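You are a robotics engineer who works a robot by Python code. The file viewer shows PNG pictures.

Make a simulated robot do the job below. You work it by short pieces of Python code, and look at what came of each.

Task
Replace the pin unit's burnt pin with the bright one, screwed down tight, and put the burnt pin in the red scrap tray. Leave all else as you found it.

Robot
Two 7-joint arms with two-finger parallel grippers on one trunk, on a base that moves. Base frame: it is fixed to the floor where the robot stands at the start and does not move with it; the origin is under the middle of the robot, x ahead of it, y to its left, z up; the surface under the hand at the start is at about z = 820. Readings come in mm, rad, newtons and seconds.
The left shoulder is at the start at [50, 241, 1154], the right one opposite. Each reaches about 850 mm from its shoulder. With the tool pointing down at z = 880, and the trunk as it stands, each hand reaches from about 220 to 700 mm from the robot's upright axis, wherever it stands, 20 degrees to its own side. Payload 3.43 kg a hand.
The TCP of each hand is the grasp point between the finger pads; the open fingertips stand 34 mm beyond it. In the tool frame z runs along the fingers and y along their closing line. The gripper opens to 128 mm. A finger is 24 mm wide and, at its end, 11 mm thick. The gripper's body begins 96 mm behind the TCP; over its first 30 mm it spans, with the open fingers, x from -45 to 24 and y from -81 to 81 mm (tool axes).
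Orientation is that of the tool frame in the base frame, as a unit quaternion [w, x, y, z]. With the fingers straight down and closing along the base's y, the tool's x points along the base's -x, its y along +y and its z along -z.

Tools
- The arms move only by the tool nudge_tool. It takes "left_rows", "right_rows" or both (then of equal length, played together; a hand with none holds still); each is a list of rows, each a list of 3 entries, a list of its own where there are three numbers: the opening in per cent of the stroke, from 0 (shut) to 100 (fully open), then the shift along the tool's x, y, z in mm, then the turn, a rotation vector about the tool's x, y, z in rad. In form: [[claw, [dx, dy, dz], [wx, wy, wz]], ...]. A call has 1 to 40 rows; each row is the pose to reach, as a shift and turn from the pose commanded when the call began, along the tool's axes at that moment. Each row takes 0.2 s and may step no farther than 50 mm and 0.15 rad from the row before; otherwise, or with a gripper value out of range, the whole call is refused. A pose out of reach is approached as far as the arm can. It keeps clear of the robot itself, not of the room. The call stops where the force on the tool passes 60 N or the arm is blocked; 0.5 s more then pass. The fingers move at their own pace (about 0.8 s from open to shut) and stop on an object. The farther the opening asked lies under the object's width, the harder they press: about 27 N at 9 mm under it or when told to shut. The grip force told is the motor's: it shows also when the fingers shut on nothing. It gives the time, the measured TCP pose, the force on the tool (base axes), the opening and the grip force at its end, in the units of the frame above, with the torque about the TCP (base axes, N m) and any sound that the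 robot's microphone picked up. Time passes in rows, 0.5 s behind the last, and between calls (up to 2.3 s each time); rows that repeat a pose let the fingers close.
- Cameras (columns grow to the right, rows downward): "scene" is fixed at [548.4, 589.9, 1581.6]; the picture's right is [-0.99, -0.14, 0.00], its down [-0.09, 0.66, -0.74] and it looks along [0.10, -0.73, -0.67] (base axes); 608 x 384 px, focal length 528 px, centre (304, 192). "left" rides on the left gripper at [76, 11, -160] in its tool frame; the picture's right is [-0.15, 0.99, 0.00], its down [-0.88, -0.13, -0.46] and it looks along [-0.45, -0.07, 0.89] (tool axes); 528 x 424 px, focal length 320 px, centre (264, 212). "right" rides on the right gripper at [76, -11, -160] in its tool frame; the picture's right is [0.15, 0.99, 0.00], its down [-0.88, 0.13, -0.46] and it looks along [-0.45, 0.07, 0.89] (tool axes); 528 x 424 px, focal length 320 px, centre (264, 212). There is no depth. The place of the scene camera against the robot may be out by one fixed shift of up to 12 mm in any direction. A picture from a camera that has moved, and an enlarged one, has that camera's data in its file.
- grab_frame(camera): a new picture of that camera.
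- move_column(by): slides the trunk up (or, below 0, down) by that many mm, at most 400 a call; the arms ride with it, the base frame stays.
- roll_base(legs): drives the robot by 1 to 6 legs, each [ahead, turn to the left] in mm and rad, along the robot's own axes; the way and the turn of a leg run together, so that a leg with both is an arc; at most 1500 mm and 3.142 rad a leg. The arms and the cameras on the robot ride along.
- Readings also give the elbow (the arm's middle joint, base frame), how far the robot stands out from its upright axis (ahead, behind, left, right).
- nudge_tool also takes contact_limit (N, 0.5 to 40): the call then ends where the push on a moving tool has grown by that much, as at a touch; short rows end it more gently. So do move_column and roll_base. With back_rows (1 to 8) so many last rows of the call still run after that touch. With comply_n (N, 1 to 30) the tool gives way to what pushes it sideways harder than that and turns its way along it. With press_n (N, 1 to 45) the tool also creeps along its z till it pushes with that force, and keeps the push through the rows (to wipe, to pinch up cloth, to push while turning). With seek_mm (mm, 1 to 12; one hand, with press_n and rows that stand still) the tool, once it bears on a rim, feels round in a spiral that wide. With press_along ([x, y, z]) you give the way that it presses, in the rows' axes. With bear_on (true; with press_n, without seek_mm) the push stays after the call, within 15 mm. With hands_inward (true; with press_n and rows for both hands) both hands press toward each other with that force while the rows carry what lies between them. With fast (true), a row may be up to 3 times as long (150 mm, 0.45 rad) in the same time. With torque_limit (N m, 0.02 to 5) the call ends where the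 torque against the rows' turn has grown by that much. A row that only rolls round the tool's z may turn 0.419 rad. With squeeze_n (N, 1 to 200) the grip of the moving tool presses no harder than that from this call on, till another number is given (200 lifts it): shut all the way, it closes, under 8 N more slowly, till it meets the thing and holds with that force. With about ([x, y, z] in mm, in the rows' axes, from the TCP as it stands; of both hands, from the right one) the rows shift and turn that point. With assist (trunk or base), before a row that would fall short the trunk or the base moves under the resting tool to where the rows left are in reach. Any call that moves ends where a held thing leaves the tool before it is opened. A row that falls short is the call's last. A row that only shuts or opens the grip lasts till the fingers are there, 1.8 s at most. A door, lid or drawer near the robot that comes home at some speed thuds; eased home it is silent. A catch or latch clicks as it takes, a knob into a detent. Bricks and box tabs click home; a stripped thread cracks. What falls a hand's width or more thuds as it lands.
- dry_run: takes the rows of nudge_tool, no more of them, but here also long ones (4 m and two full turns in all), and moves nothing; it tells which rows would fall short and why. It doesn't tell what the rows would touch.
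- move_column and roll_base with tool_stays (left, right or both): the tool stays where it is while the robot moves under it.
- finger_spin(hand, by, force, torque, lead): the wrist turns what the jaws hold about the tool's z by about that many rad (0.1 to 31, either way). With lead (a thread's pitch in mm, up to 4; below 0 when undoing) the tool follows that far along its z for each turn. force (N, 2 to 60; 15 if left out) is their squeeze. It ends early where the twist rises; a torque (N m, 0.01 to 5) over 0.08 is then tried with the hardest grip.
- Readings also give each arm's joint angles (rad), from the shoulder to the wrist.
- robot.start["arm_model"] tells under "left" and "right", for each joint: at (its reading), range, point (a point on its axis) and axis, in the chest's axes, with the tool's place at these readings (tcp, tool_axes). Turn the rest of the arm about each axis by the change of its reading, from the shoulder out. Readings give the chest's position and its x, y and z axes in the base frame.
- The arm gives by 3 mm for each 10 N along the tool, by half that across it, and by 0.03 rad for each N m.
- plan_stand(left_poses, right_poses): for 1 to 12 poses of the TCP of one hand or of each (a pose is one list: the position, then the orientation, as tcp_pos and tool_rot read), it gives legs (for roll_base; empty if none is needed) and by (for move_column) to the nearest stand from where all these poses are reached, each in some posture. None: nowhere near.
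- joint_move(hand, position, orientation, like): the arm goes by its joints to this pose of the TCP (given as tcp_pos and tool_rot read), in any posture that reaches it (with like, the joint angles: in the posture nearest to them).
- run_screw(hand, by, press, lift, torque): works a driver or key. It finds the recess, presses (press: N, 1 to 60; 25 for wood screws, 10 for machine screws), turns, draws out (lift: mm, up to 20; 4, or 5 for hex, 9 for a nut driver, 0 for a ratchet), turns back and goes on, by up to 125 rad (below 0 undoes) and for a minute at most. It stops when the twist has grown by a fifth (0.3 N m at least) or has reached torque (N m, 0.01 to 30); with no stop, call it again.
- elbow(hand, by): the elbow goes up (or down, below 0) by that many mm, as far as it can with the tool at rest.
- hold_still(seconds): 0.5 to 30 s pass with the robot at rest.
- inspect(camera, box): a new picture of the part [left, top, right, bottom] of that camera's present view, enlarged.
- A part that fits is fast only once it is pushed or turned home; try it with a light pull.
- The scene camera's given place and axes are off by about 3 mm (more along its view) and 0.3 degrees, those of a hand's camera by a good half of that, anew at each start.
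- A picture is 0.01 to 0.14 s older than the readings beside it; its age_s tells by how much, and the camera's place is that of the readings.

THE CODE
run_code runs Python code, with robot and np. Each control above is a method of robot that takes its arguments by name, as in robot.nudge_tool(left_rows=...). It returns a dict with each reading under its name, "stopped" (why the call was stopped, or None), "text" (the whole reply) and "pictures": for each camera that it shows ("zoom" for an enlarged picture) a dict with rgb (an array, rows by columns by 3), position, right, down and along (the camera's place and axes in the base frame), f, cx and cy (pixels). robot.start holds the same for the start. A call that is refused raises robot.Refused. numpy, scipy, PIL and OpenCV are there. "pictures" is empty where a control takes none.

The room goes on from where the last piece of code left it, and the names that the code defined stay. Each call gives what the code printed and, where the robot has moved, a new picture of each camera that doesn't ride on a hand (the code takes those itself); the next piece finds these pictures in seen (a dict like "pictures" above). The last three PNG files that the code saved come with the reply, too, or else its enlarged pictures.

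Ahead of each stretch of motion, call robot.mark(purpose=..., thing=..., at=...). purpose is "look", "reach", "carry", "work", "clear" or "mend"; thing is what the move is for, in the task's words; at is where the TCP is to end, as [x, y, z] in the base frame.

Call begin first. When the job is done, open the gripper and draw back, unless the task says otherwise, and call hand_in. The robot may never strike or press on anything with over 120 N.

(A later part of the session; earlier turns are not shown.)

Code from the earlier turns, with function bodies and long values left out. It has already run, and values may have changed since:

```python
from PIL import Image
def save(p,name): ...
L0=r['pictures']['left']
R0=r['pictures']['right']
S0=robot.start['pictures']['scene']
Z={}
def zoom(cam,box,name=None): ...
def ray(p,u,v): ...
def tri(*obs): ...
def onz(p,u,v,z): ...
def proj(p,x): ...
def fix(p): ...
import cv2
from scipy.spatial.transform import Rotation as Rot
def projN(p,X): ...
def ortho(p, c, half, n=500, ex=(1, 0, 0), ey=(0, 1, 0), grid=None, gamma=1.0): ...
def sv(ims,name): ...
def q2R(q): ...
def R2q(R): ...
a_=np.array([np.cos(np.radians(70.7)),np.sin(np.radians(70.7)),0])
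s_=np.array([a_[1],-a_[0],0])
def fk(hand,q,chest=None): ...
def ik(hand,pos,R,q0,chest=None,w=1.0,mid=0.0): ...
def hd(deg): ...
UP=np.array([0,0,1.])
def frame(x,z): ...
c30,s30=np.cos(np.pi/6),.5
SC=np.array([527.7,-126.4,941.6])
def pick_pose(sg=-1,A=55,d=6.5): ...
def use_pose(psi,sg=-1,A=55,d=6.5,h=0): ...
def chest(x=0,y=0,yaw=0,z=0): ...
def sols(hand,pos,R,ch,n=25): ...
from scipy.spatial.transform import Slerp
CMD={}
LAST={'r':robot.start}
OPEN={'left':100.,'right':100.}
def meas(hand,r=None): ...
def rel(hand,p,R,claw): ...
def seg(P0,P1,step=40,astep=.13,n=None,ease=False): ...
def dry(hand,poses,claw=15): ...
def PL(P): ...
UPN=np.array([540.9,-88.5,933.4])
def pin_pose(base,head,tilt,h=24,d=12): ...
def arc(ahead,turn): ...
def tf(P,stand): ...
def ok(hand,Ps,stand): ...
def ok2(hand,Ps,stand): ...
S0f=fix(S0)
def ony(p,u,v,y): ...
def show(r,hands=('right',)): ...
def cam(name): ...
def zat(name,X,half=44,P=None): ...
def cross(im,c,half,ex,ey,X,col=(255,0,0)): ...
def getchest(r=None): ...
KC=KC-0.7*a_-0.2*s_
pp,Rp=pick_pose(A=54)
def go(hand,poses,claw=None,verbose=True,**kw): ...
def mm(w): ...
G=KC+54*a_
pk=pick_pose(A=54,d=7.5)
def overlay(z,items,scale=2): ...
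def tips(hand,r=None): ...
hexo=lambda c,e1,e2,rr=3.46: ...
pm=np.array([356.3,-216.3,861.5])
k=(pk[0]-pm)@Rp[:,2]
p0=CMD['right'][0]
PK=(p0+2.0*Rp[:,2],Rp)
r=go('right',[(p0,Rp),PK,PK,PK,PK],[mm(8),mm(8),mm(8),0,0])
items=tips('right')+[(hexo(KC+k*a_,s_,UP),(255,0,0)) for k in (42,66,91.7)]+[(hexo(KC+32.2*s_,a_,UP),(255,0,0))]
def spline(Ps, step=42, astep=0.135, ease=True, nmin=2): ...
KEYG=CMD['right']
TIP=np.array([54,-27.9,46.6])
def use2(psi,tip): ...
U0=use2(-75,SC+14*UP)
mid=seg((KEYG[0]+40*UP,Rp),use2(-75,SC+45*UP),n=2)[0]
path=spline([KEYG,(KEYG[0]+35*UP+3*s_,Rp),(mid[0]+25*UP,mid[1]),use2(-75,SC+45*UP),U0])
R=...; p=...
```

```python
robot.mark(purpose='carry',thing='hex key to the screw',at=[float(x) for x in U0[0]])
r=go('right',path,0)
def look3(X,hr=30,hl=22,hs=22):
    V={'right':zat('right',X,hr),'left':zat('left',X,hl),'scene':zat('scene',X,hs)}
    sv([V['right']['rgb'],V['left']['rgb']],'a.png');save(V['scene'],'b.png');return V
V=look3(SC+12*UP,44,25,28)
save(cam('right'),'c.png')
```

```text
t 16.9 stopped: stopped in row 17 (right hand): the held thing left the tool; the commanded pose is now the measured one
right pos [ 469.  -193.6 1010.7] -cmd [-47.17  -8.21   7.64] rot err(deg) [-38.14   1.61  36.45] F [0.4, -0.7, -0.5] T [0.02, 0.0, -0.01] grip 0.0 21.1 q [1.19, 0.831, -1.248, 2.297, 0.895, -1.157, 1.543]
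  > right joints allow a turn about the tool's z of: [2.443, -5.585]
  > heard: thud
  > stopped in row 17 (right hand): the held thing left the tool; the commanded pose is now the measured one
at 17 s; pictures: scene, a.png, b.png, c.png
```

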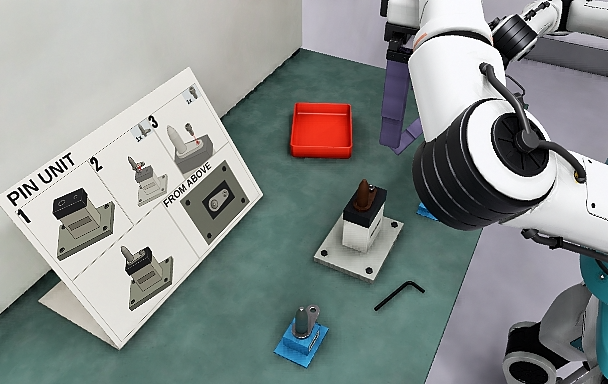

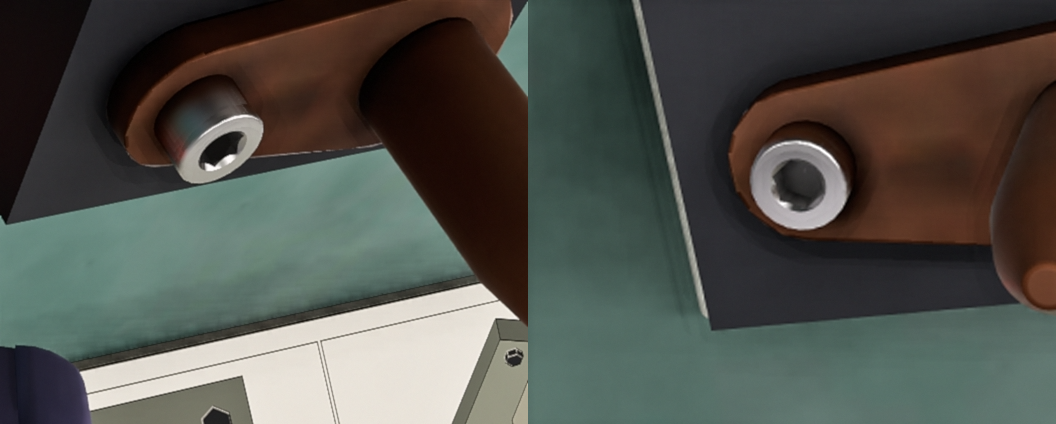

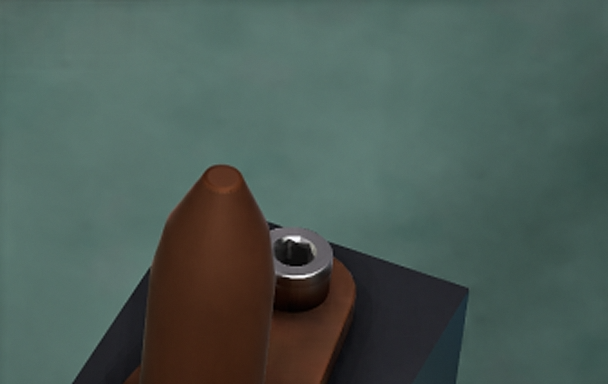

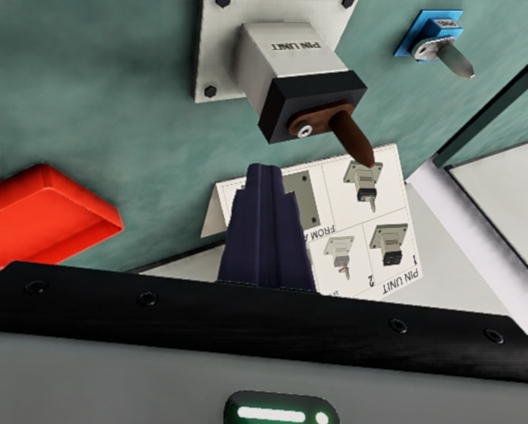

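```python
L5=cam('left');S5=fix(cam('scene'));R5=cam('right')
X=onz(S5,400,292,820);print(X)
Z['k5s']=zat('scene',X,45,cam('scene'));Z['k5l']=zat('left',X,55,L5)
save(Z['k5s'],'a.png');sv([L5['rgb'],Z['k5l']['rgb']],'b.png')
rr=robot.inspect(camera='right',box=[200,130,330,235]);print(rr.keys());save(rr['pictures']['zoom'],'c.png')
p,R=meas('right');print(R.T@(R5['position']-p),R.T@R5['along'],R.T@R5['right'])
p,R=meas('left');print(R.T@(L5['position']-p),R.T@L5['along'],R.T@L5['right'])
```

```text
[460.81   8.15 820.  ]
dict_keys(['stopped', 'text', '4.04 times; it has an f, cx and cy of its own', 'pictures'])
[  76.41  -11.31 -160.52] [-0.45  0.07  0.89] [ 0.15  0.99 -0.  ]
[  75.13   10.93 -159.09] [-0.45 -0.07  0.89] [-0.15  0.99  0.  ]
at 17 s; pictures: a.png, b.png, c.png
```

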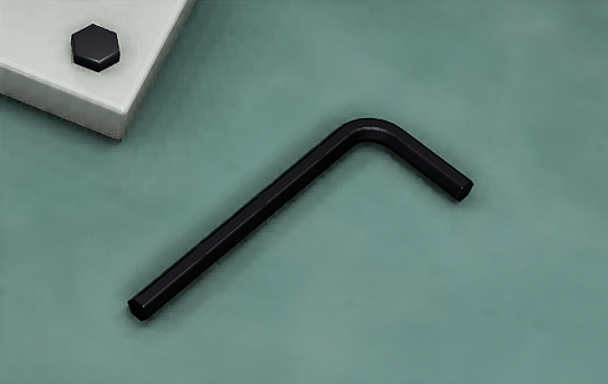

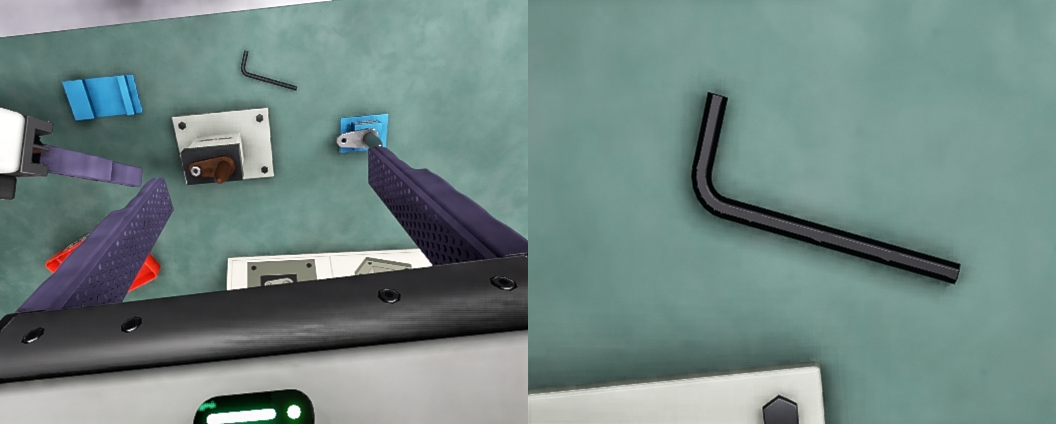

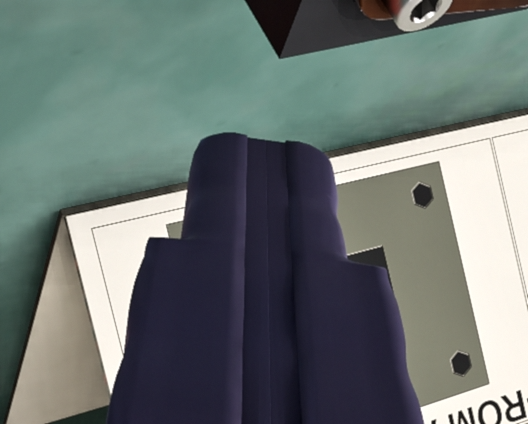

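```python
print('long end',tri((Z['k5s'],137,310),(Z['k5l'],957-528,274)))
print('short end',tri((Z['k5s'],466,190),(Z['k5l'],717-528,95)))
print('plate corner top',tri((Z['k5s'],125,112),(Z['k5l'],820-528,367)))
for z in (819,823): print(z,onz(Z['k5l'],957-528,274,z),onz(Z['k5l'],717-528,95,z))
print('screw R5+L',tri((V['right'],221,149),(V['left'],799-528,186)))
print('screw R5+L+S',tri((V['right'],221,149),(V['left'],799-528,186),(V['scene'],296,250)))
print('screw all',tri((V['right'],221,149),(V['left'],799-528,186),(Z['rs'],261,206),(Z['ls'],271,224)))
for uv in [(0,37),(150,20),(300,3)]: print('edge',onz(L5,*uv,818))
for uv in [(527,104),(423,383)]: print('edge s',onz(S0f if False else fix(S0),*uv,818))
p,R=meas('right');F=p+34*R[:,2]
Z['f5l']=zat('left',F,22,L5);Z['f5s']=zat('scene',F,25)
items=tips('right')
Image.fromarray(overlay(Z['f5l'],items)).save('a.png');Image.fromarray(overlay(Z['f5s'],items)).save('b.png')
```

```text
long end (array([502.59,  50.71, 819.53]), array([0.05, 0.05]))
short end (array([418.78,   0.76, 818.79]), array([0.02, 0.02]))
plate corner top (array([508.85,  -3.95, 829.83]), array([0.2, 0.2]))
819 [502.71  50.72 819.  ] [418.8    0.77 819.  ]
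823 [502.16  50.56 823.  ] [418.86   0.97 823.  ]
screw R5+L (array([ 527.41, -127.11,  942.23]), array([0.52, 0.52]))
screw R5+L+S (array([ 527.57, -126.92,  941.65]), array([0.38, 0.85, 0.63]))
screw all (array([ 527.62, -126.73,  941.91]), array([0.23, 0.91, 0.6 , 0.61]))
edge [ 241.63 -332.32  818.  ]
edge [ 320.46 -111.39  818.  ]
edge [395.97 100.23 818.  ]
edge s [ 133.09 -650.88  818.  ]
edge s [425.26 174.4  818.  ]
at 17 s; pictures: a.png, b.png
```

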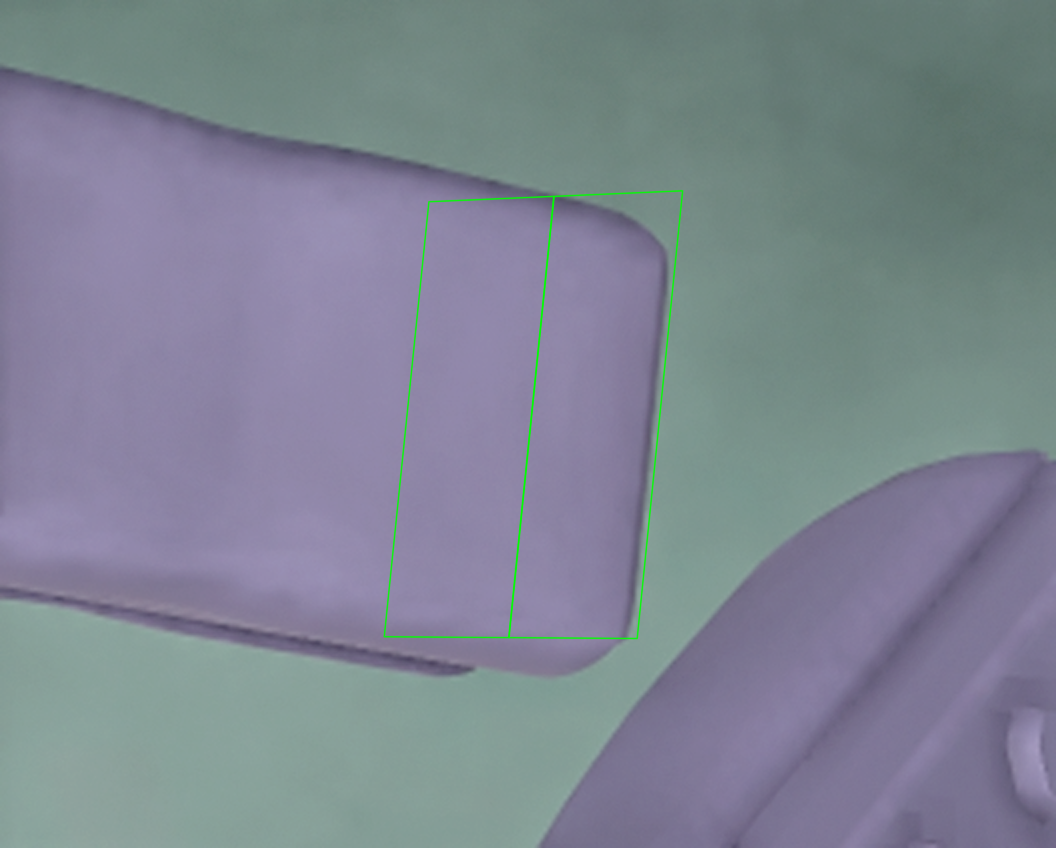

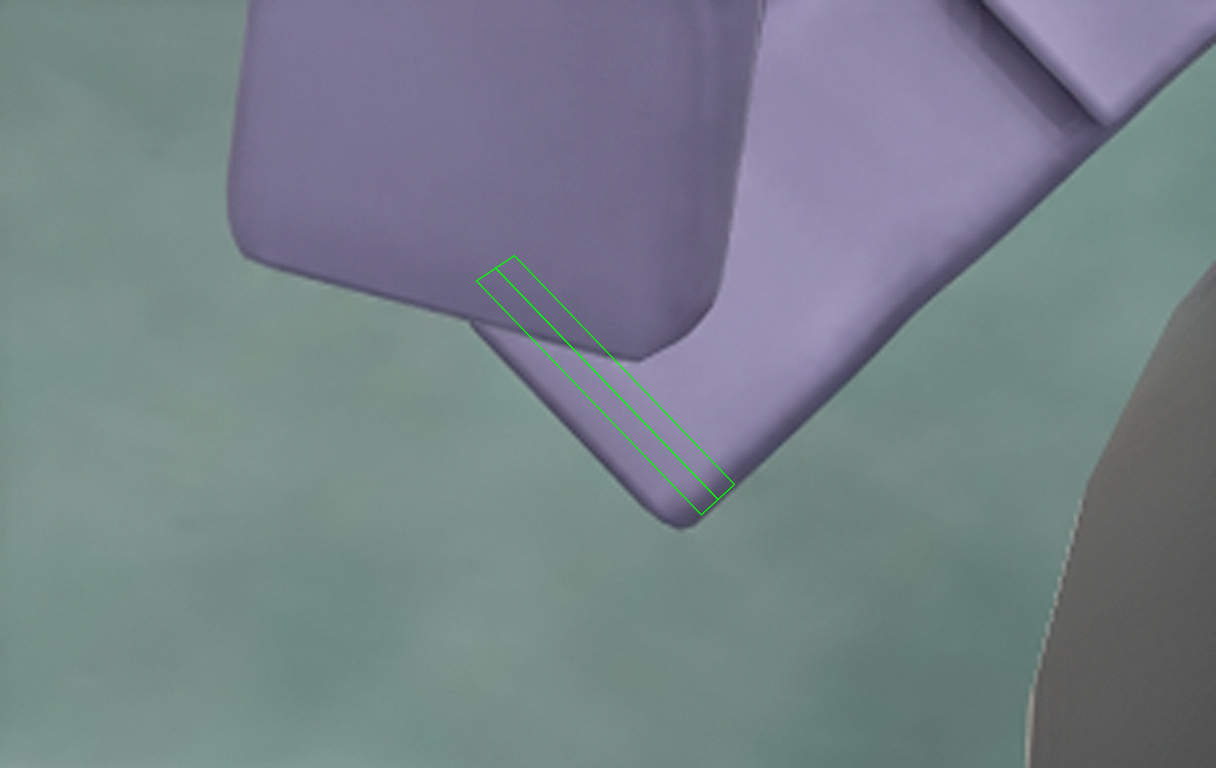

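```python
SC=np.array([527.6,-126.8,941.8])
E2=np.array([502.6,50.7,819.2]);T2=np.array([418.8,0.8,819.2])
an=np.degrees(np.arctan2(*(E2-T2)[1::-1]))+19.35;print(an)
a2=hd(an);s2=hd(an+90);C2=E2-91.7*a2;print(C2)
PINCH=(C2+31*a2+UP*(816.2+36-819.2),frame(-a2,-UP))
print('pinch',dry('left',[(PINCH[0]+60*UP,PINCH[1]),PINCH]))
# handover: key frame K=[a,s,n] with origin at the corner
def keyframe(head,tilt):
    t=np.radians(tilt);a=-hd(head)*np.cos(t)+UP*np.sin(t);s=hd(head-90);return a,s,np.cross(a,s)
def hand_poses(head,tilt,P31,pitch=20,tipA=47):
    a,s,n=keyframe(head,tilt);C=P31-31*a
    Lp=(P31+33*n,frame(-a,-n))
    pr=np.radians(pitch);z=-a*np.cos(pr)+s*np.sin(pr);x=s*np.cos(pr)+a*np.sin(pr)
    Rp_=(C+69.5*a-(-8)*0*z,frame(x,z))
    return Lp,Rp_
for head in (35,50,65):
    Lp,Rq=hand_poses(head,30,np.array([462,25,850.]))
    print(head,Lp[0],Rq[0])
    print('  L',dry('left',[PINCH]+[(PINCH[0]+20*UP,frame(hd(h),-UP)) for h in (280,340)]+[Lp]))
    print('  R',dry('right',[(Rq[0]-60*Rq[1][:,2]+20*UP,Rq[1]),Rq]))
for t in (45,60):
    print('tray',t,dry('left',[pin_pose(UPN,-50,t),pin_pose(np.array([590,-300,960.]),-55,t),pin_pose(np.array([612,-395,850.]),-55,t)]))
print('rest',dry('left',[(KC+31*a_+60*UP,frame(-a_,-UP)),(KC+31*a_+25*UP,frame(-a_,-UP))]))
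```

```text
50.1223347349228
[443.81 -19.67 819.2 ]
pinch every row is in reach
35 [475.52  34.46 878.58] [434.69   5.88 869.25]
  L left hand would fall short: row 4 (row 4: joint 7 at its end (1 is at the shoulder); short by 10.0 mm and 1.396 rad; another posture of the arm reaches the last pose; with assist the robot looks for a place from which the rows are in reach)
  R right hand would fall short: row 1, 2 (row 1: the arm would meet the robot's body; short by 57.0 mm and 0.611 rad; another posture of the arm reaches the last pose; with assist the robot looks for a place from which the rows are in reach)
50 [472.61  37.64 878.58] [440.57  -0.54 869.25]
  L left hand would fall short: row 4 (row 4: joint 7 at its end (1 is at the shoulder); short by 7.0 mm and 1.117 rad; another posture of the arm reaches the last pose; with assist the robot looks for a place from which the rows are in reach)
  R every row is in reach
65 [468.97  39.95 878.58] [447.91  -5.22 869.25]
  L left hand would fall short: row 4 (row 4: joint 7 at its end (1 is at the shoulder); short by 7.0 mm and 0.768 rad; another posture of the arm reaches the last pose; with assist the robot looks for a place from which the rows are in reach)
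  R every row is in reach
tray 45 every row is in reach
tray 60 left hand would fall short: row 3 (row 3: the arm would meet the other arm; short by 101.0 mm and 0.0 rad; the last pose is in reach with the trunk moved by -100.0 mm; with assist the robot looks for a place from which the rows are in reach)
rest left hand would fall short: row 1, 2 (row 1: the arm would meet the other arm; short by 146.0 mm and 0.524 rad; no clear posture reaches the last pose from here; it does with the base -100.0 mm ahead and 0.0 to the left and the trunk moved by -150.0; it does with the tool turned by [-0.471, -0.227, 0.0] rad about the base axes; with assist the robot looks for a place from which the rows are in reach)
at 17 s; pictures: scene
```

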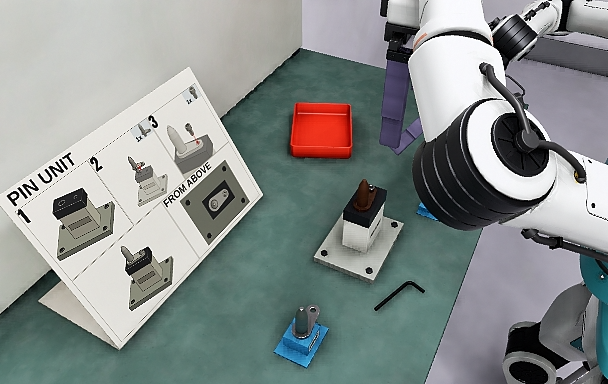

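```python
def mkrows(hand,poses,claws):
    p0,R0_=CMD[hand];rows=[];prev=np.zeros(3)
    for (p,R),c in zip(poses,claws):
        rv=Rot.from_matrix(R0_.T@R).as_rotvec();n=np.linalg.norm(rv)
        if n>1e-6:
            alt=rv*(1-2*np.pi/n)
            if np.linalg.norm(alt-prev)<np.linalg.norm(rv-prev): rv=alt
        prev=rv
        rows.append([float(c),[float(x) for x in R0_.T@(p-p0)],[float(x) for x in rv]])
    return rows
def dry(hand,poses,claw=15):
    return robot.dry_run(**{hand+'_rows':mkrows(hand,poses,[claw]*len(poses))})['text']
def go2(moves,verbose=True,**kw):
    # moves: {hand:(poses,claw)}
    n=max(len(m[0]) for m in moves.values());args={};fin={}
    for h,(poses,claw) in moves.items():
        if claw is None: claw=OPEN[h]
        cl=list(claw) if hasattr(claw,'__len__') else [claw]*len(poses)
        poses=list(poses)+[poses[-1]]*(n-len(poses));cl=cl+[cl[-1]]*(n-len(cl))
        args[h+'_rows']=mkrows(h,poses,cl);fin[h]=(poses[-1],cl[-1])
    r=robot.nudge_tool(**args,**kw)
    for h in moves: CMD[h],OPEN[h]=fin[h]
    if verbose: show(r,tuple(moves))
    LAST['r']=r
    if r['stopped'] or kw.get('press_n') or kw.get('comply_n'):
        for h in moves: CMD[h]=meas(h,r)
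    return r
def go(hand,poses,claw=None,verbose=True,**kw): return go2({hand:(poses,claw)},verbose,**kw)
PIT=np.radians(35);A0=69;ZC=14
def grip_on_key(C,a,s):
    z=-a*np.cos(PIT)+s*np.sin(PIT);x=s*np.cos(PIT)+a*np.sin(PIT)
    return C+A0*a-ZC*z,frame(x,z)
def hand_poses(head,tilt,P27):
    a,s,n=keyframe(head,tilt);C=P27-27*a
    return (P27+33*n,frame(-a,-n)),grip_on_key(C,a,s)
def use3(phi,h=0): return grip_on_key(SC+UP*(32.2+h),hd(phi+180),-UP)
PINCH=(C2+27*a2+UP*(816.2+36-819.2),frame(-a2,-UP))
ch=getchest()
qL=np.array(LAST['r']['left_joint angles']);qR=np.array(LAST['r']['right_joint angles'])
for head in (65,75):
    Lp,Rq=hand_poses(head,30,np.array([455,20,855.]))
    q=qL
    for P in [(PINCH[0]+150*UP,PINCH[1]),PINCH]+[(PINCH[0],frame(hd(h),-UP)) for h in (280,340,400)]+[Lp]:
        q,e=ik('left',*P,q,ch,w=.3,mid=.3);print('L',q,round(e,1),fk('left',q,ch)[2][3])
    Rpre=(Rq[0]-55*Rq[1][:,2],Rq[1])
    q=qR
    for P in seg(CMD['right'],Rpre,n=4)+[Rq]+seg(Rq,use3(45,30),n=3)+[use3(x) for x in (45,75,105)]:
        q,e=ik('right',*P,q,ch,w=.3,mid=.3);print('R',P[0],q,round(e,1),fk('right',q,ch)[2][3])
    print(dry('right',seg(CMD['right'],Rpre,n=4)+[Rq]+seg(Rq,use3(45,30),n=3)+[use3(x) for x in (45,75,105,45,15,-15)]))
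```

```text
L [ 1.75  0.66 -1.65  2.03 -1.43  1.54 -0.62] 0.0 [ 465.13  301.59 1244.31]
L [ 1.46  0.63 -1.82  1.96 -1.78  1.32 -0.6 ] 0.0 [ 469.82  290.88 1167.58]
L [ 1.42  0.63 -1.77  1.96 -1.8   1.36  0.26] 0.0 [ 467.64  293.72 1156.9 ]
L [ 1.37  0.64 -1.72  1.96 -1.82  1.39  1.3 ] 0.0 [ 465.29  296.03 1146.78]
L [ 1.32  0.65 -1.66  1.96 -1.85  1.43  2.34] 0.0 [ 462.36  298.08 1135.46]
L [ 1.17  1.07 -1.47  2.   -1.44  1.07  2.23] 0.0 [ 395.35  414.61 1138.12]
R [ 447.52 -155.35  984.09] [ 1.23  0.7  -1.5   2.41  0.5  -1.28  1.22] 0.0 [ 205.08 -499.13 1117.26]
R [ 426.04 -117.1   957.48] [ 1.22  0.56 -1.77  2.44  0.11 -1.38  0.82] 0.0 [ 234.73 -469.39 1102.88]
R [404.55 -78.85 930.87] [ 1.17  0.44 -1.98  2.4  -0.2  -1.41  0.32] 0.0 [ 249.91 -441.87 1081.09]
R [383.07 -40.6  904.26] [ 1.12  0.37 -2.11  2.32 -0.39 -1.34 -0.25] 0.0 [ 255.22 -422.   1062.66]
R [428.15 -18.57 881.73] [ 1.01  0.34 -1.95  2.13 -0.36 -1.18 -0.33] 0.0 [ 246.31 -408.14 1035.14]
R [442.34 -73.61 925.17] [ 1.    0.58 -1.66  2.28  0.04 -1.04 -0.11] 0.0 [ 206.44 -465.92 1053.38]
R [ 456.52 -128.66  968.6 ] [ 1.06  0.79 -1.41  2.3   0.57 -0.86  0.09] 0.0 [ 168.07 -511.39 1090.23]
R [ 470.7  -183.7  1012.03] [ 1.09  0.96 -1.22  2.2   1.21 -0.73  0.14] 0.0 [ 128.72 -538.14 1118.26]
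R [ 470.7  -183.7   982.03] [ 1.02  0.96 -1.24  2.17  1.15 -0.68  0.12] 0.0 [ 124.08 -535.23 1104.18]
R [ 506.77 -204.53  982.03] [ 0.95  0.7  -0.93  1.6   1.87 -1.17 -0.98] 0.0 [ 178.7  -493.71 1066.49]
R [ 548.43 -204.53  982.03] [ 1.26  0.24 -1.03  0.69  1.98 -1.76 -1.65] 0.0 [ 297.83 -392.9  1116.04]
right hand would fall short: row 4 (row 4: the arm would meet the robot's body; short by 17.0 mm and 0.227 rad; another posture of the arm reaches the last pose; with assist the robot looks for a place from which the rows are in reach)
L [ 1.75  0.66 -1.65  2.03 -1.43  1.54 -0.62] 0.0 [ 465.13  301.59 1244.31]
L [ 1.46  0.63 -1.82  1.96 -1.78  1.32 -0.6 ] 0.0 [ 469.82  290.88 1167.58]
L [ 1.42  0.63 -1.77  1.96 -1.8   1.36  0.26] 0.0 [ 467.64  293.72 1156.9 ]
L [ 1.37  0.64 -1.72  1.96 -1.82  1.39  1.3 ] 0.0 [ 465.29  296.03 1146.78]
L [ 1.32  0.65 -1.66  1.96 -1.85  1.43  2.34] 0.0 [ 462.36  298.08 1135.46]
L [ 1.17  1.13 -1.49  2.09 -1.54  0.98  2.46] 0.0 [ 384.83  426.49 1142.15]
R [ 450.42 -158.24  984.09] [ 1.18  0.75 -1.49  2.41  0.45 -1.2   1.18] 0.0 [ 190.2  -506.89 1111.22]
R [ 431.84 -122.89  957.48] [ 1.15  0.68 -1.73  2.43  0.04 -1.18  0.72] 0.0 [ 200.68 -492.61 1092.87]
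R [413.27 -87.53 930.87] [ 1.12  0.63 -1.91  2.38 -0.26 -1.08  0.21] 0.0 [ 206.51 -481.99 1079.88]
R [394.69 -52.17 904.26] [ 1.14  0.56 -2.04  2.31 -0.39 -0.96 -0.34] 0.0 [ 222.04 -469.06 1079.52]
R [435.26 -22.65 881.73] [ 1.04  0.46 -1.91  2.11 -0.33 -0.87 -0.42] 0.0 [ 231.63 -439.83 1050.06]
R [447.07 -76.33 925.17] [ 1.04  0.66 -1.67  2.25  0.08 -0.81 -0.18] 0.0 [ 194.98 -484.15 1068.47]
R [ 458.89 -130.02  968.6 ] [ 1.11  0.83 -1.47  2.28  0.6  -0.73  0.05] 0.0 [ 162.95 -518.98 1102.78]
R [ 470.7  -183.7  1012.03] [ 1.16  0.98 -1.3   2.2   1.21 -0.69  0.16] 0.0 [ 130.24 -540.82 1130.27]
R [ 470.7  -183.7   982.03] [ 1.08  0.97 -1.31  2.17  1.14 -0.64  0.15] 0.0 [ 126.46 -537.92 1114.99]
R [ 506.77 -204.53  982.03] [ 0.98  0.71 -0.97  1.6   1.9  -1.15 -0.99] 0.0 [ 178.84 -496.78 1072.29]
R [ 548.43 -204.53  982.03] [ 1.26  0.24 -1.05  0.69  2.   -1.75 -1.66] 0.0 [ 297.83 -393.88 1117.68]
every row is in reach
at 17 s; pictures: scene
```

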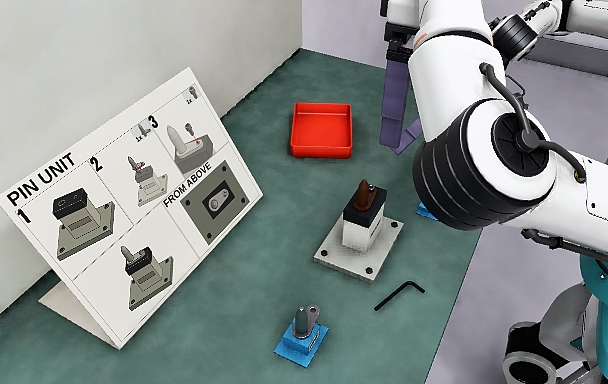

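```python
HO=np.array([455,20,855.])
Lp,Rq=hand_poses(75,30,HO);Rpre=(Rq[0]-55*Rq[1][:,2],Rq[1])
Lpre=(PINCH[0]+18*UP,PINCH[1])
pr_=spline([CMD['right'],Rpre]);n=len(pr_)
pl_=seg(CMD['left'],Lpre,n=n,ease=True)
print(n,robot.dry_run(left_rows=mkrows('left',pl_,[mm(18)]*n),right_rows=mkrows('right',pr_,[mm(26)]*n))['text'])
for p,R in pr_[::3]: print(p+36*R[:,2])
```

```text
23 every row is in reach
[ 491.1  -180.87  983.64]
[ 483.53 -163.87  971.56]
[ 474.85 -143.81  958.5 ]
[ 465.66 -122.74  945.64]
[ 455.76 -100.79  932.61]
[445.02 -78.23 919.07]
[433.47 -55.45 904.76]
[422.61 -35.31 891.24]
at 17 s; pictures: scene
```

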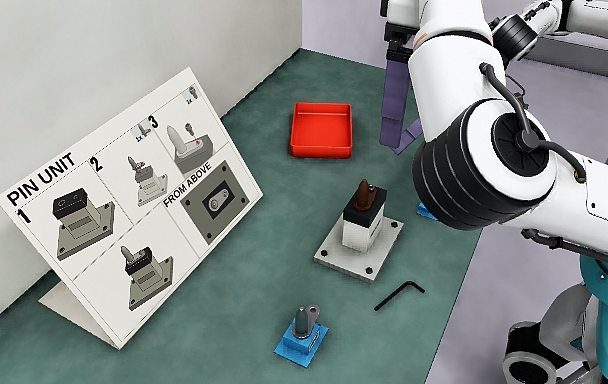

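```python
robot.mark(purpose='mend',thing='fallen hex key',at=[float(x) for x in PINCH[0]])
r=go2({'left':(pl_,mm(18)),'right':(pr_,mm(26))})
# camera pose from the nominal mount and the commanded pose (less noisy than one reading)
MOUNT={}
def mount(hand):
    sg=1 if hand=='left' else -1
    P=L0 if hand=='left' else R0;R=q2R(robot.start[hand+'_tool_rot'])
    return dict(position=np.array([76,11*sg,-160.]),right=R.T@P['right'],down=R.T@P['down'],along=R.T@P['along'])
for h in ('left','right'): MOUNT[h]=mount(h)
def at_pose(pic,hand,P):
    q=dict(pic);m=MOUNT[hand]
    q['position']=P[0]+P[1]@m['position']
    for k in ('right','down','along'): q[k]=P[1]@m[k]
    return q
L6=cam('left');R6=cam('right')
def tipsP(P,g,zt=34): return [([P[0]+P[1]@np.array([x,sy*y,zt]) for x,y in ((-12,g/2),(12,g/2),(12,g/2+11),(-12,g/2+11))],(0,255,0)) for sy in (-1,1)]
items=tipsP(CMD['left'],r['left_grip_width'])+[(hexo(C2+k*a2,s2,UP),(255,0,0)) for k in (15,39,91.7)]+[(hexo(C2+32.2*s2,a2,UP),(255,0,0))]
Z['p1']=at_pose(zat('left',C2+25*a2+8*s2,70,L6),'left',CMD['left']);Z['p1r']=at_pose(zat('right',C2+35*a2+8*UP,70,R6),'right',CMD['right'])
Image.fromarray(overlay(Z['p1'],items)).save('a.png');Image.fromarray(overlay(Z['p1r'],items)).save('b.png');sv([L6['rgb'],R6['rgb']],'c.png')
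```

```text
t 22.2 stopped: None
left pos [461.5   1.3 869.8] -cmd [ 0.38  0.25 -0.4 ] rot err(deg) [ 0.21  0.1  -0.07] F [-0.3, -0.4, -0.2] T [-0.04, 0.01, 0.01] grip 18.5 0.1 q [1.616, 0.606, -1.929, 1.983, -1.669, 1.255, -0.592]
right pos [394.6 -52.2 904.8] -cmd [-0.09 -0.03  0.54] rot err(deg) [ 0.2  -0.08  0.18] F [0.8, 0.4, 0.7] T [0.01, -0.03, 0.0] grip 25.8 0.0 q [1.353, 0.466, -2.234, 2.316, -0.424, -1.037, -0.115]
  > left joints allow a turn about the tool's z of: [2.269, -3.665]
  > right joints allow a turn about the tool's z of: [5.061, -3.316]
at 22 s; pictures: scene, a.png, b.png, c.png
```

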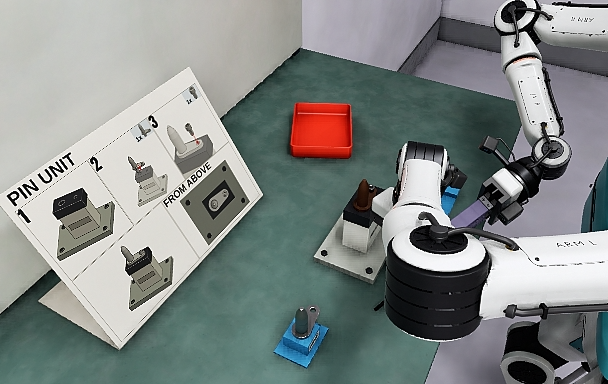

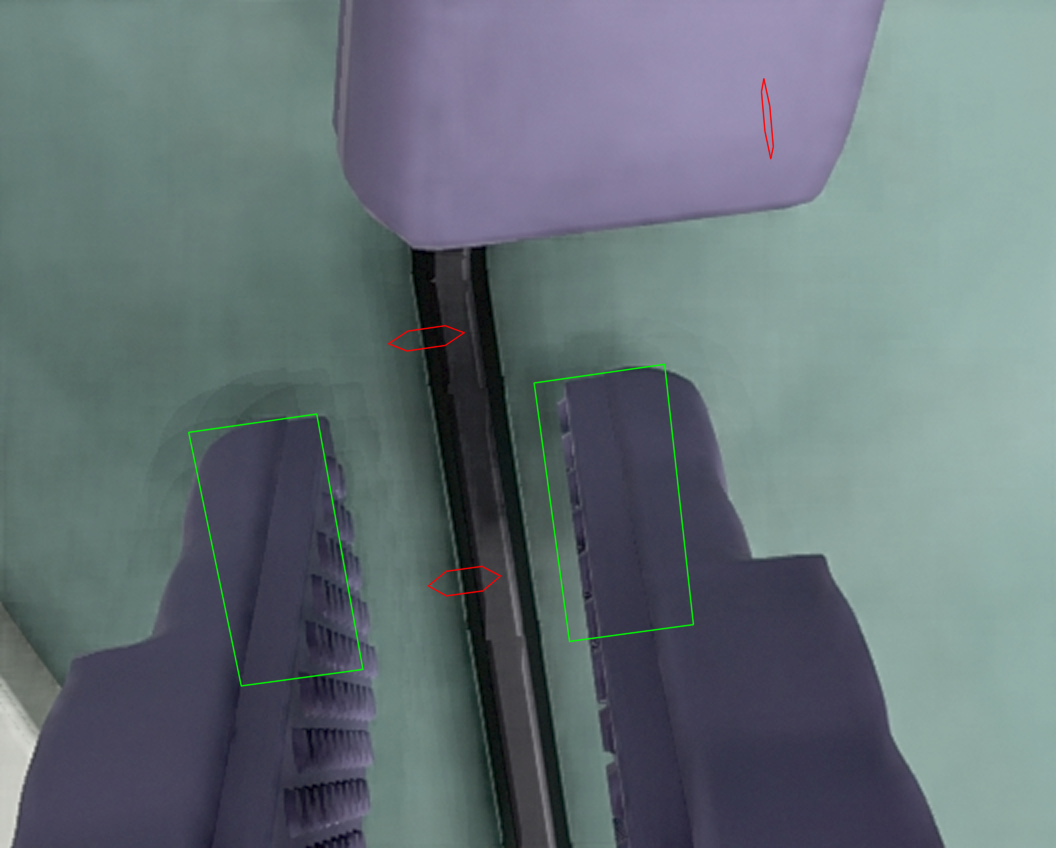

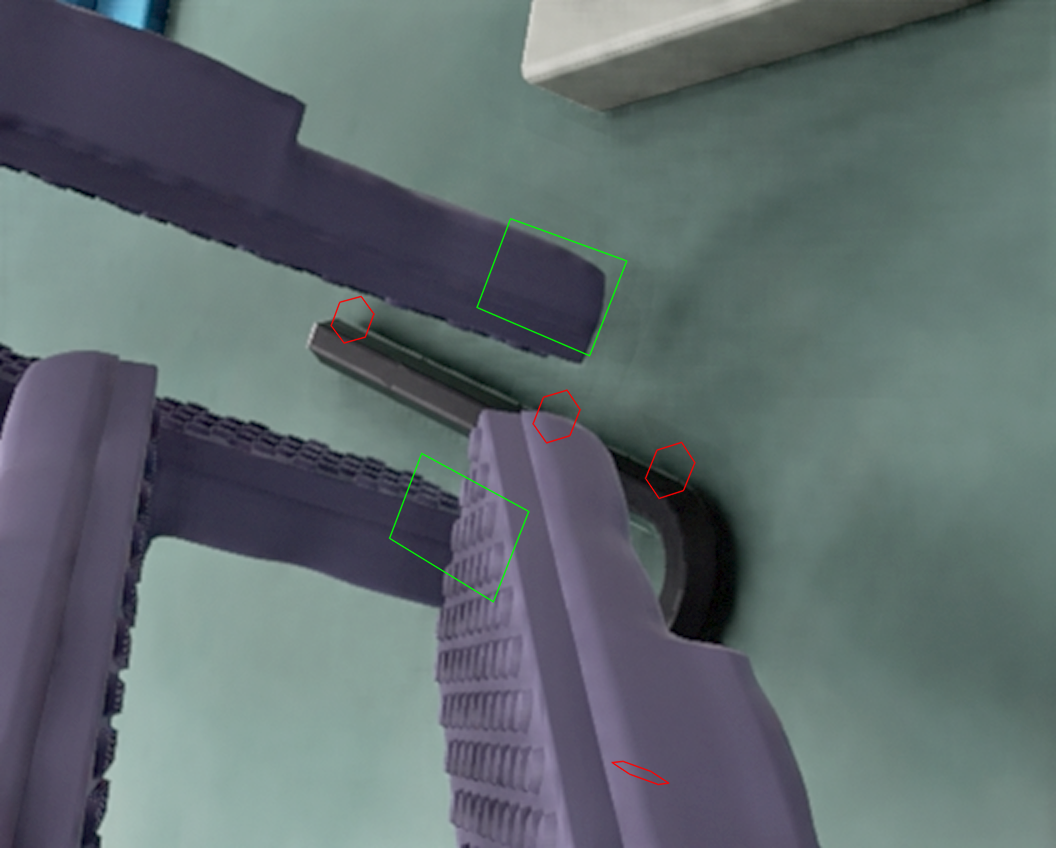

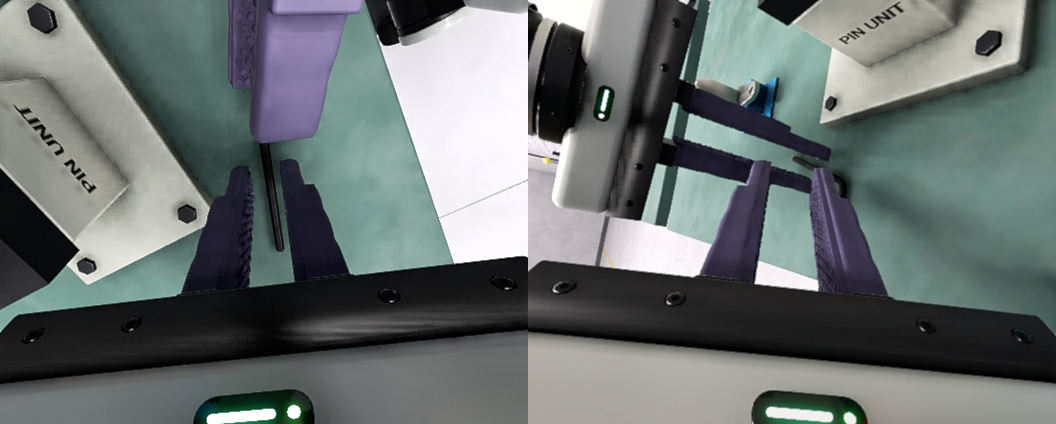

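```python
p0,Rl=CMD['left'];p1=p0+1.3*s2
poses=[(p1-UP*d,Rl) for d in (5,10,12.5,14,15.5,17,18.5,20)]
r=go('left',poses,mm(14),contact_limit=2.5)
CMD['left']=(np.array([p1[0],p1[1],CMD['left'][0][2]]),Rl)
items=tipsP(CMD['left'],r['left_grip_width'])
Z['p2']=at_pose(zat('left',C2+25*a2+8*s2,70),'left',CMD['left']);Z['p2r']=at_pose(zat('right',C2+35*a2+8*UP,50),'right',CMD['right'])
Image.fromarray(overlay(Z['p2'],items)).save('a.png');Image.fromarray(overlay(Z['p2r'],items)).save('b.png')
```

```text
t 24.2 stopped: stopped in row 8 (left hand): the force on the tool changed by as much as was asked; the commanded pose now lies on the row's line, as far along as the tool got
left pos [459.1   3.1 853.2] -cmd [-1.02  1.22  3.  ] rot err(deg) [ 0.21  0.1  -0.07] F [0.1, 0.3, 1.1] T [0.0, 0.01, -0.01] grip 14.3 0.0 q [1.585, 0.6, -1.946, 1.972, -1.705, 1.232, -0.585]
  > left joints allow a turn about the tool's z of: [2.443, -3.665]
  > stopped in row 8 (left hand): the force on the tool changed by as much as was asked; the commanded pose now lies on the row's line, as far along as the tool got
at 24 s; pictures: scene, a.png, b.png
```

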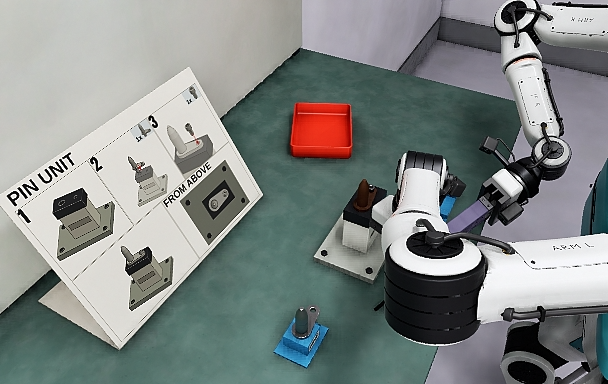

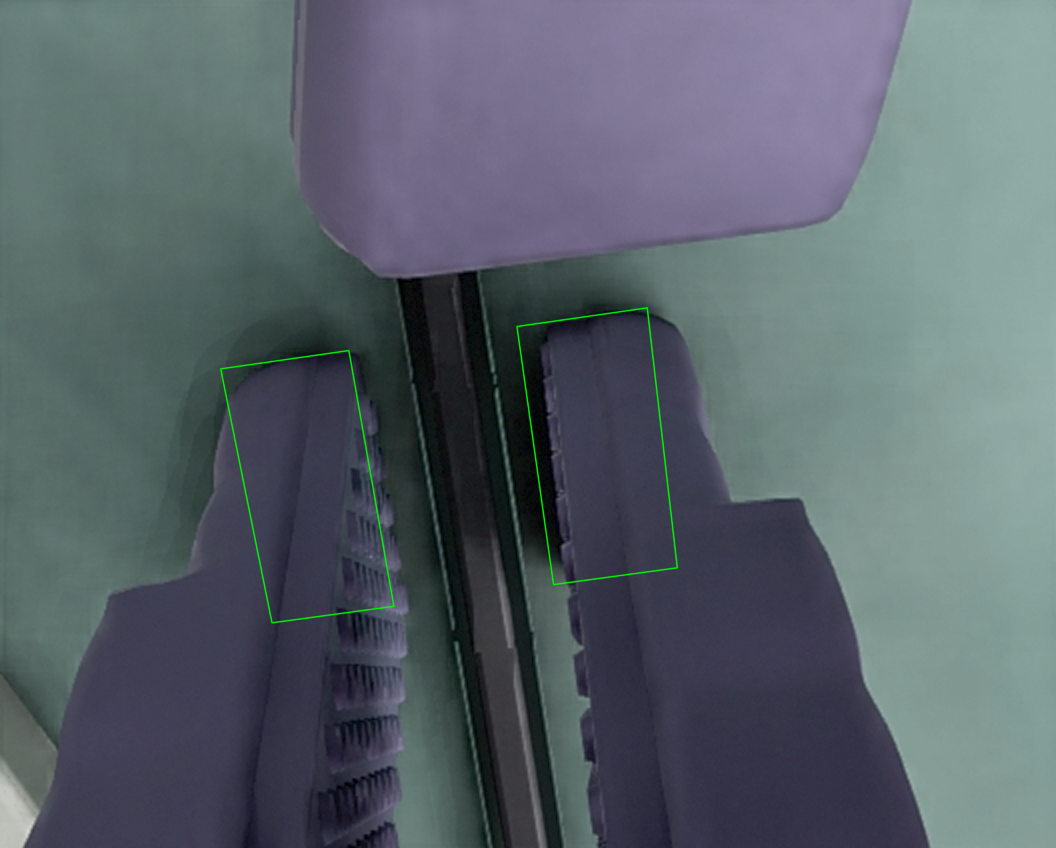

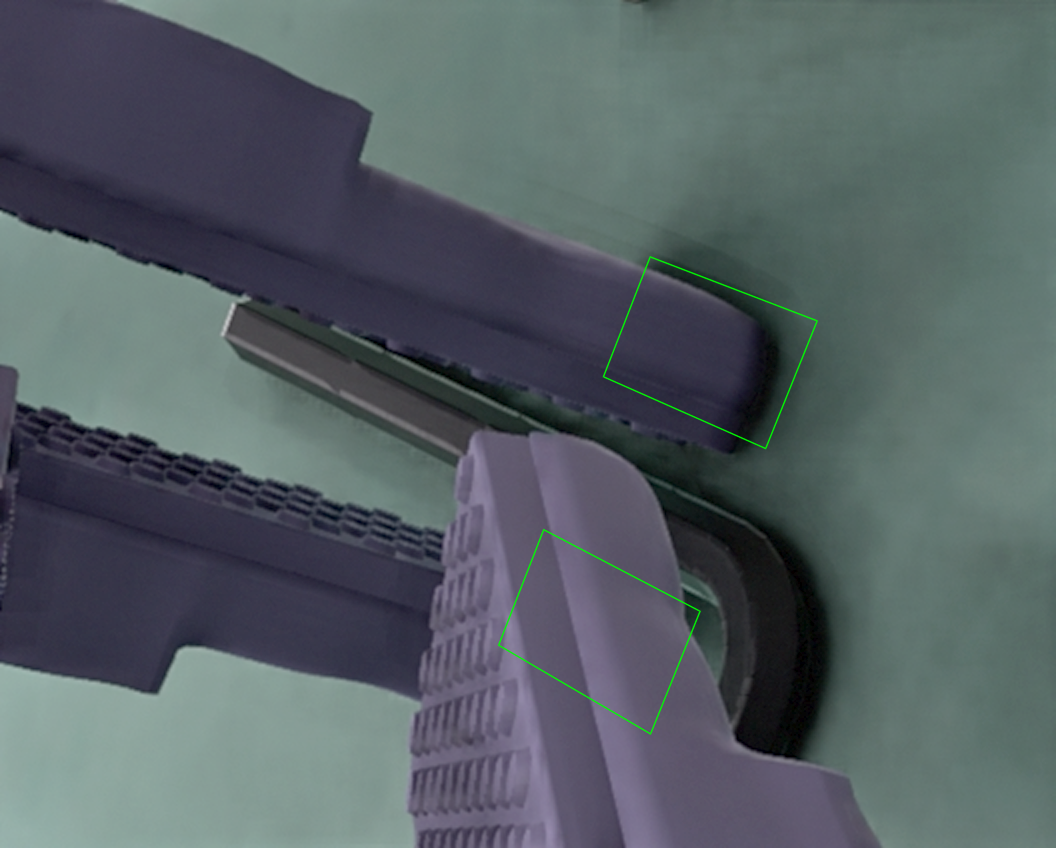

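```python
P0=CMD['left'];PINCH=P0
r=go('left',[P0]*3,0,squeeze_n=14)
BOXL=[205,110,325,260]
zA=zoom('left',[200,95,380,265]);rA=zoom('right',[235,135,345,215])
r=go('left',[(P0[0]+UP*d,P0[1]) for d in (2,5)],0)
zB=zoom('left',[200,95,380,265]);rB=zoom('right',[235,135,345,215])
g=lambda z:(255*(z['rgb']/255.)**.6).astype('u1')
sv([g(zA),g(zB)],'a.png');sv([g(rA),g(rB)],'b.png')
```

```text
t 25.6 stopped: None
left pos [459.    3.1 853.2] -cmd [-1.12  1.22  0.  ] rot err(deg) [ 0.21  0.1  -0.07] F [0.2, -0.7, -1.0] T [-0.04, -0.05, -0.01] grip 6.3 12.7 q [1.585, 0.6, -1.946, 1.972, -1.705, 1.232, -0.585]
  > left joints allow a turn about the tool's z of: [2.443, -3.665]
t 26.3 stopped: None
left pos [459.    3.4 859.2] -cmd [-1.12  1.52  1.  ] rot err(deg) [ 0.21  0.1  -0.07] F [-0.1, -0.4, -0.6] T [0.01, 0.02, -0.02] grip 6.3 12.6 q [1.592, 0.604, -1.939, 1.977, -1.696, 1.239, -0.585]
  > left joints allow a turn about the tool's z of: [2.443, -3.665]
at 26 s; pictures: scene, a.png, b.png
```

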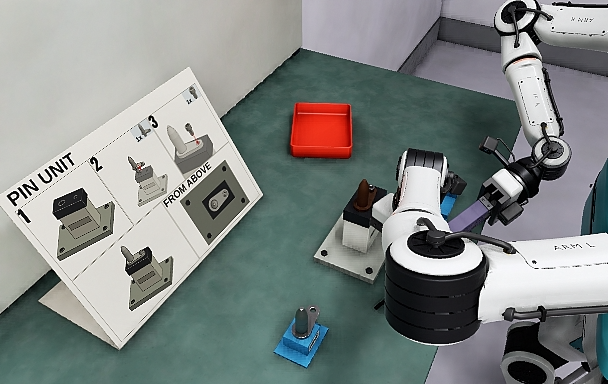

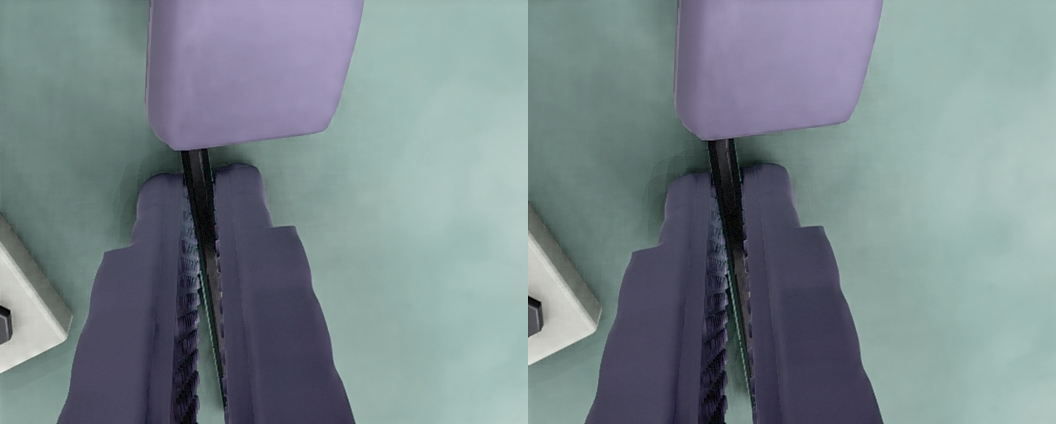

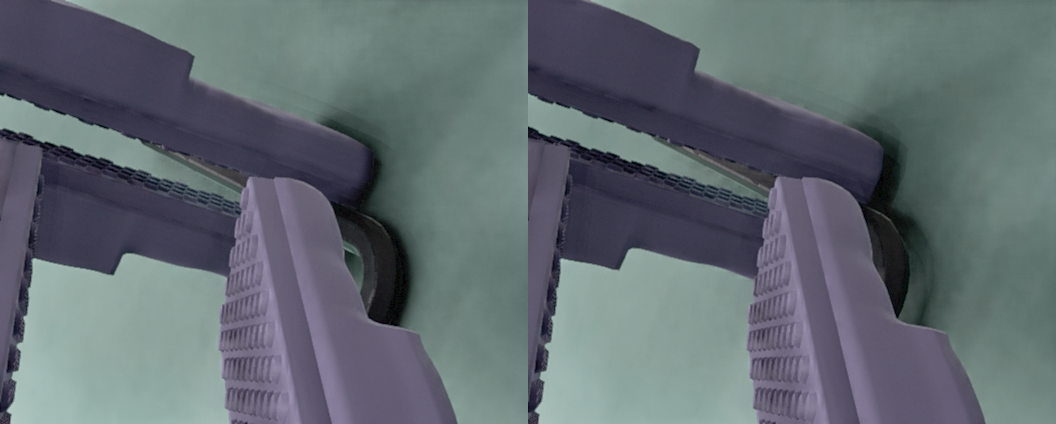

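```python
def keypts_L(P):
    p,R=P;a=-R[:,0];s=R[:,1];C=p+31*R[:,2]-27*a
    return np.array([C+k*a for k in np.linspace(0,91.7,20)]+[C+k*s for k in np.linspace(0,32,8)])
def dist_fingers(X,P,g):
    Y=(X-P[0])@P[1];out=1e9
    for lo,hi in (([-12,g/2,-9],[12,g/2+11,35]),([-12,g/2,-96],[12,g/2+17,-9]),([-45,-81,-130],[24,81,-96])):
        for sy in (1,-1):
            Yy=Y*[1,sy,1];d=np.linalg.norm(np.maximum(0,np.maximum(np.array(lo)-Yy,Yy-np.array(hi))),axis=1).min();out=min(out,d)
    return out
def dist_plate(X):
    c=np.array([508.8,-4,0]);u=(X-c)@s_;v=-(X-c)@a_
    return np.hypot(np.maximum(0,np.maximum(-u,u-119)),np.maximum(0,np.maximum(-v,v-160))).min()
z0=CMD['left'][0][2];pA=CMD['left'][0];pB=np.array([455,20,z0])
HO=np.array([455,20,858.]);Lp,Rq=hand_poses(75,30,HO);Lp=(HO-31*Lp[1][:,2],Lp[1])
n=27;w=np.ones(n);w[[0,-1]]=.4;w[[1,-2]]=.75;t=np.cumsum(w)/w.sum()
yaw=[(pA+(pB-pA)*min(1,x*3),frame(hd(230.1+204.9*x),-UP)) for x in t]
lift=seg(yaw[-1],Lp,n=6,ease=True)
print([round(dist_plate(keypts_L(P))) for P in yaw])
print([round(dist_fingers(keypts_L(P),CMD['right'],26)) for P in yaw[::3]+lift])
print(dry('left',yaw+lift,0))
```

```text
[43, 47, 50, 50, 47, 45, 43, 41, 39, 37, 35, 33, 32, 32, 30, 26, 22, 20, 18, 17, 18, 22, 27, 32, 38, 42, 45]
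[52, 48, 48, 54, 65, 73, 56, 41, 43, 43, 33, 23, 18, 19, 18]
every row is in reach
at 26 s; pictures: scene
```

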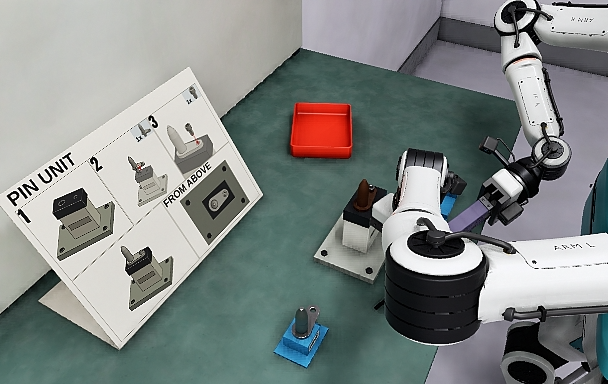

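```python
robot.mark(purpose='mend',thing='hex key, passed to the right hand',at=[float(x) for x in Lp[0]])
r=go('left',yaw,0)
zC=zoom('left',[180,60,400,240]);R7=cam('right')
Z['h0']=at_pose(zat('right',pB-31*UP+15*hd(255),70,R7),'right',CMD['right'])
X=keypts_L(CMD['left'])
save({'rgb':g(zC)},'a.png');Image.fromarray(overlay(Z['h0'],[(x,(255,0,0)) for x in X]+tipsP(CMD['left'],6.3))).save('b.png')
```

```text
t 32.0 stopped: None
left pos [454.7  21.1 859.6] -cmd [-0.3  1.1  1.4] rot err(deg) [-0.18 -0.14  0.05] F [-0.6, -0.2, -0.3] T [-0.01, -0.01, 0.01] grip 6.3 12.8 q [1.445, 0.705, -1.765, 2.044, -1.787, 1.37, 2.972]
  > left joints allow a turn about the tool's z of: [5.934, 0.0]
at 32 s; pictures: scene, a.png, b.png
```

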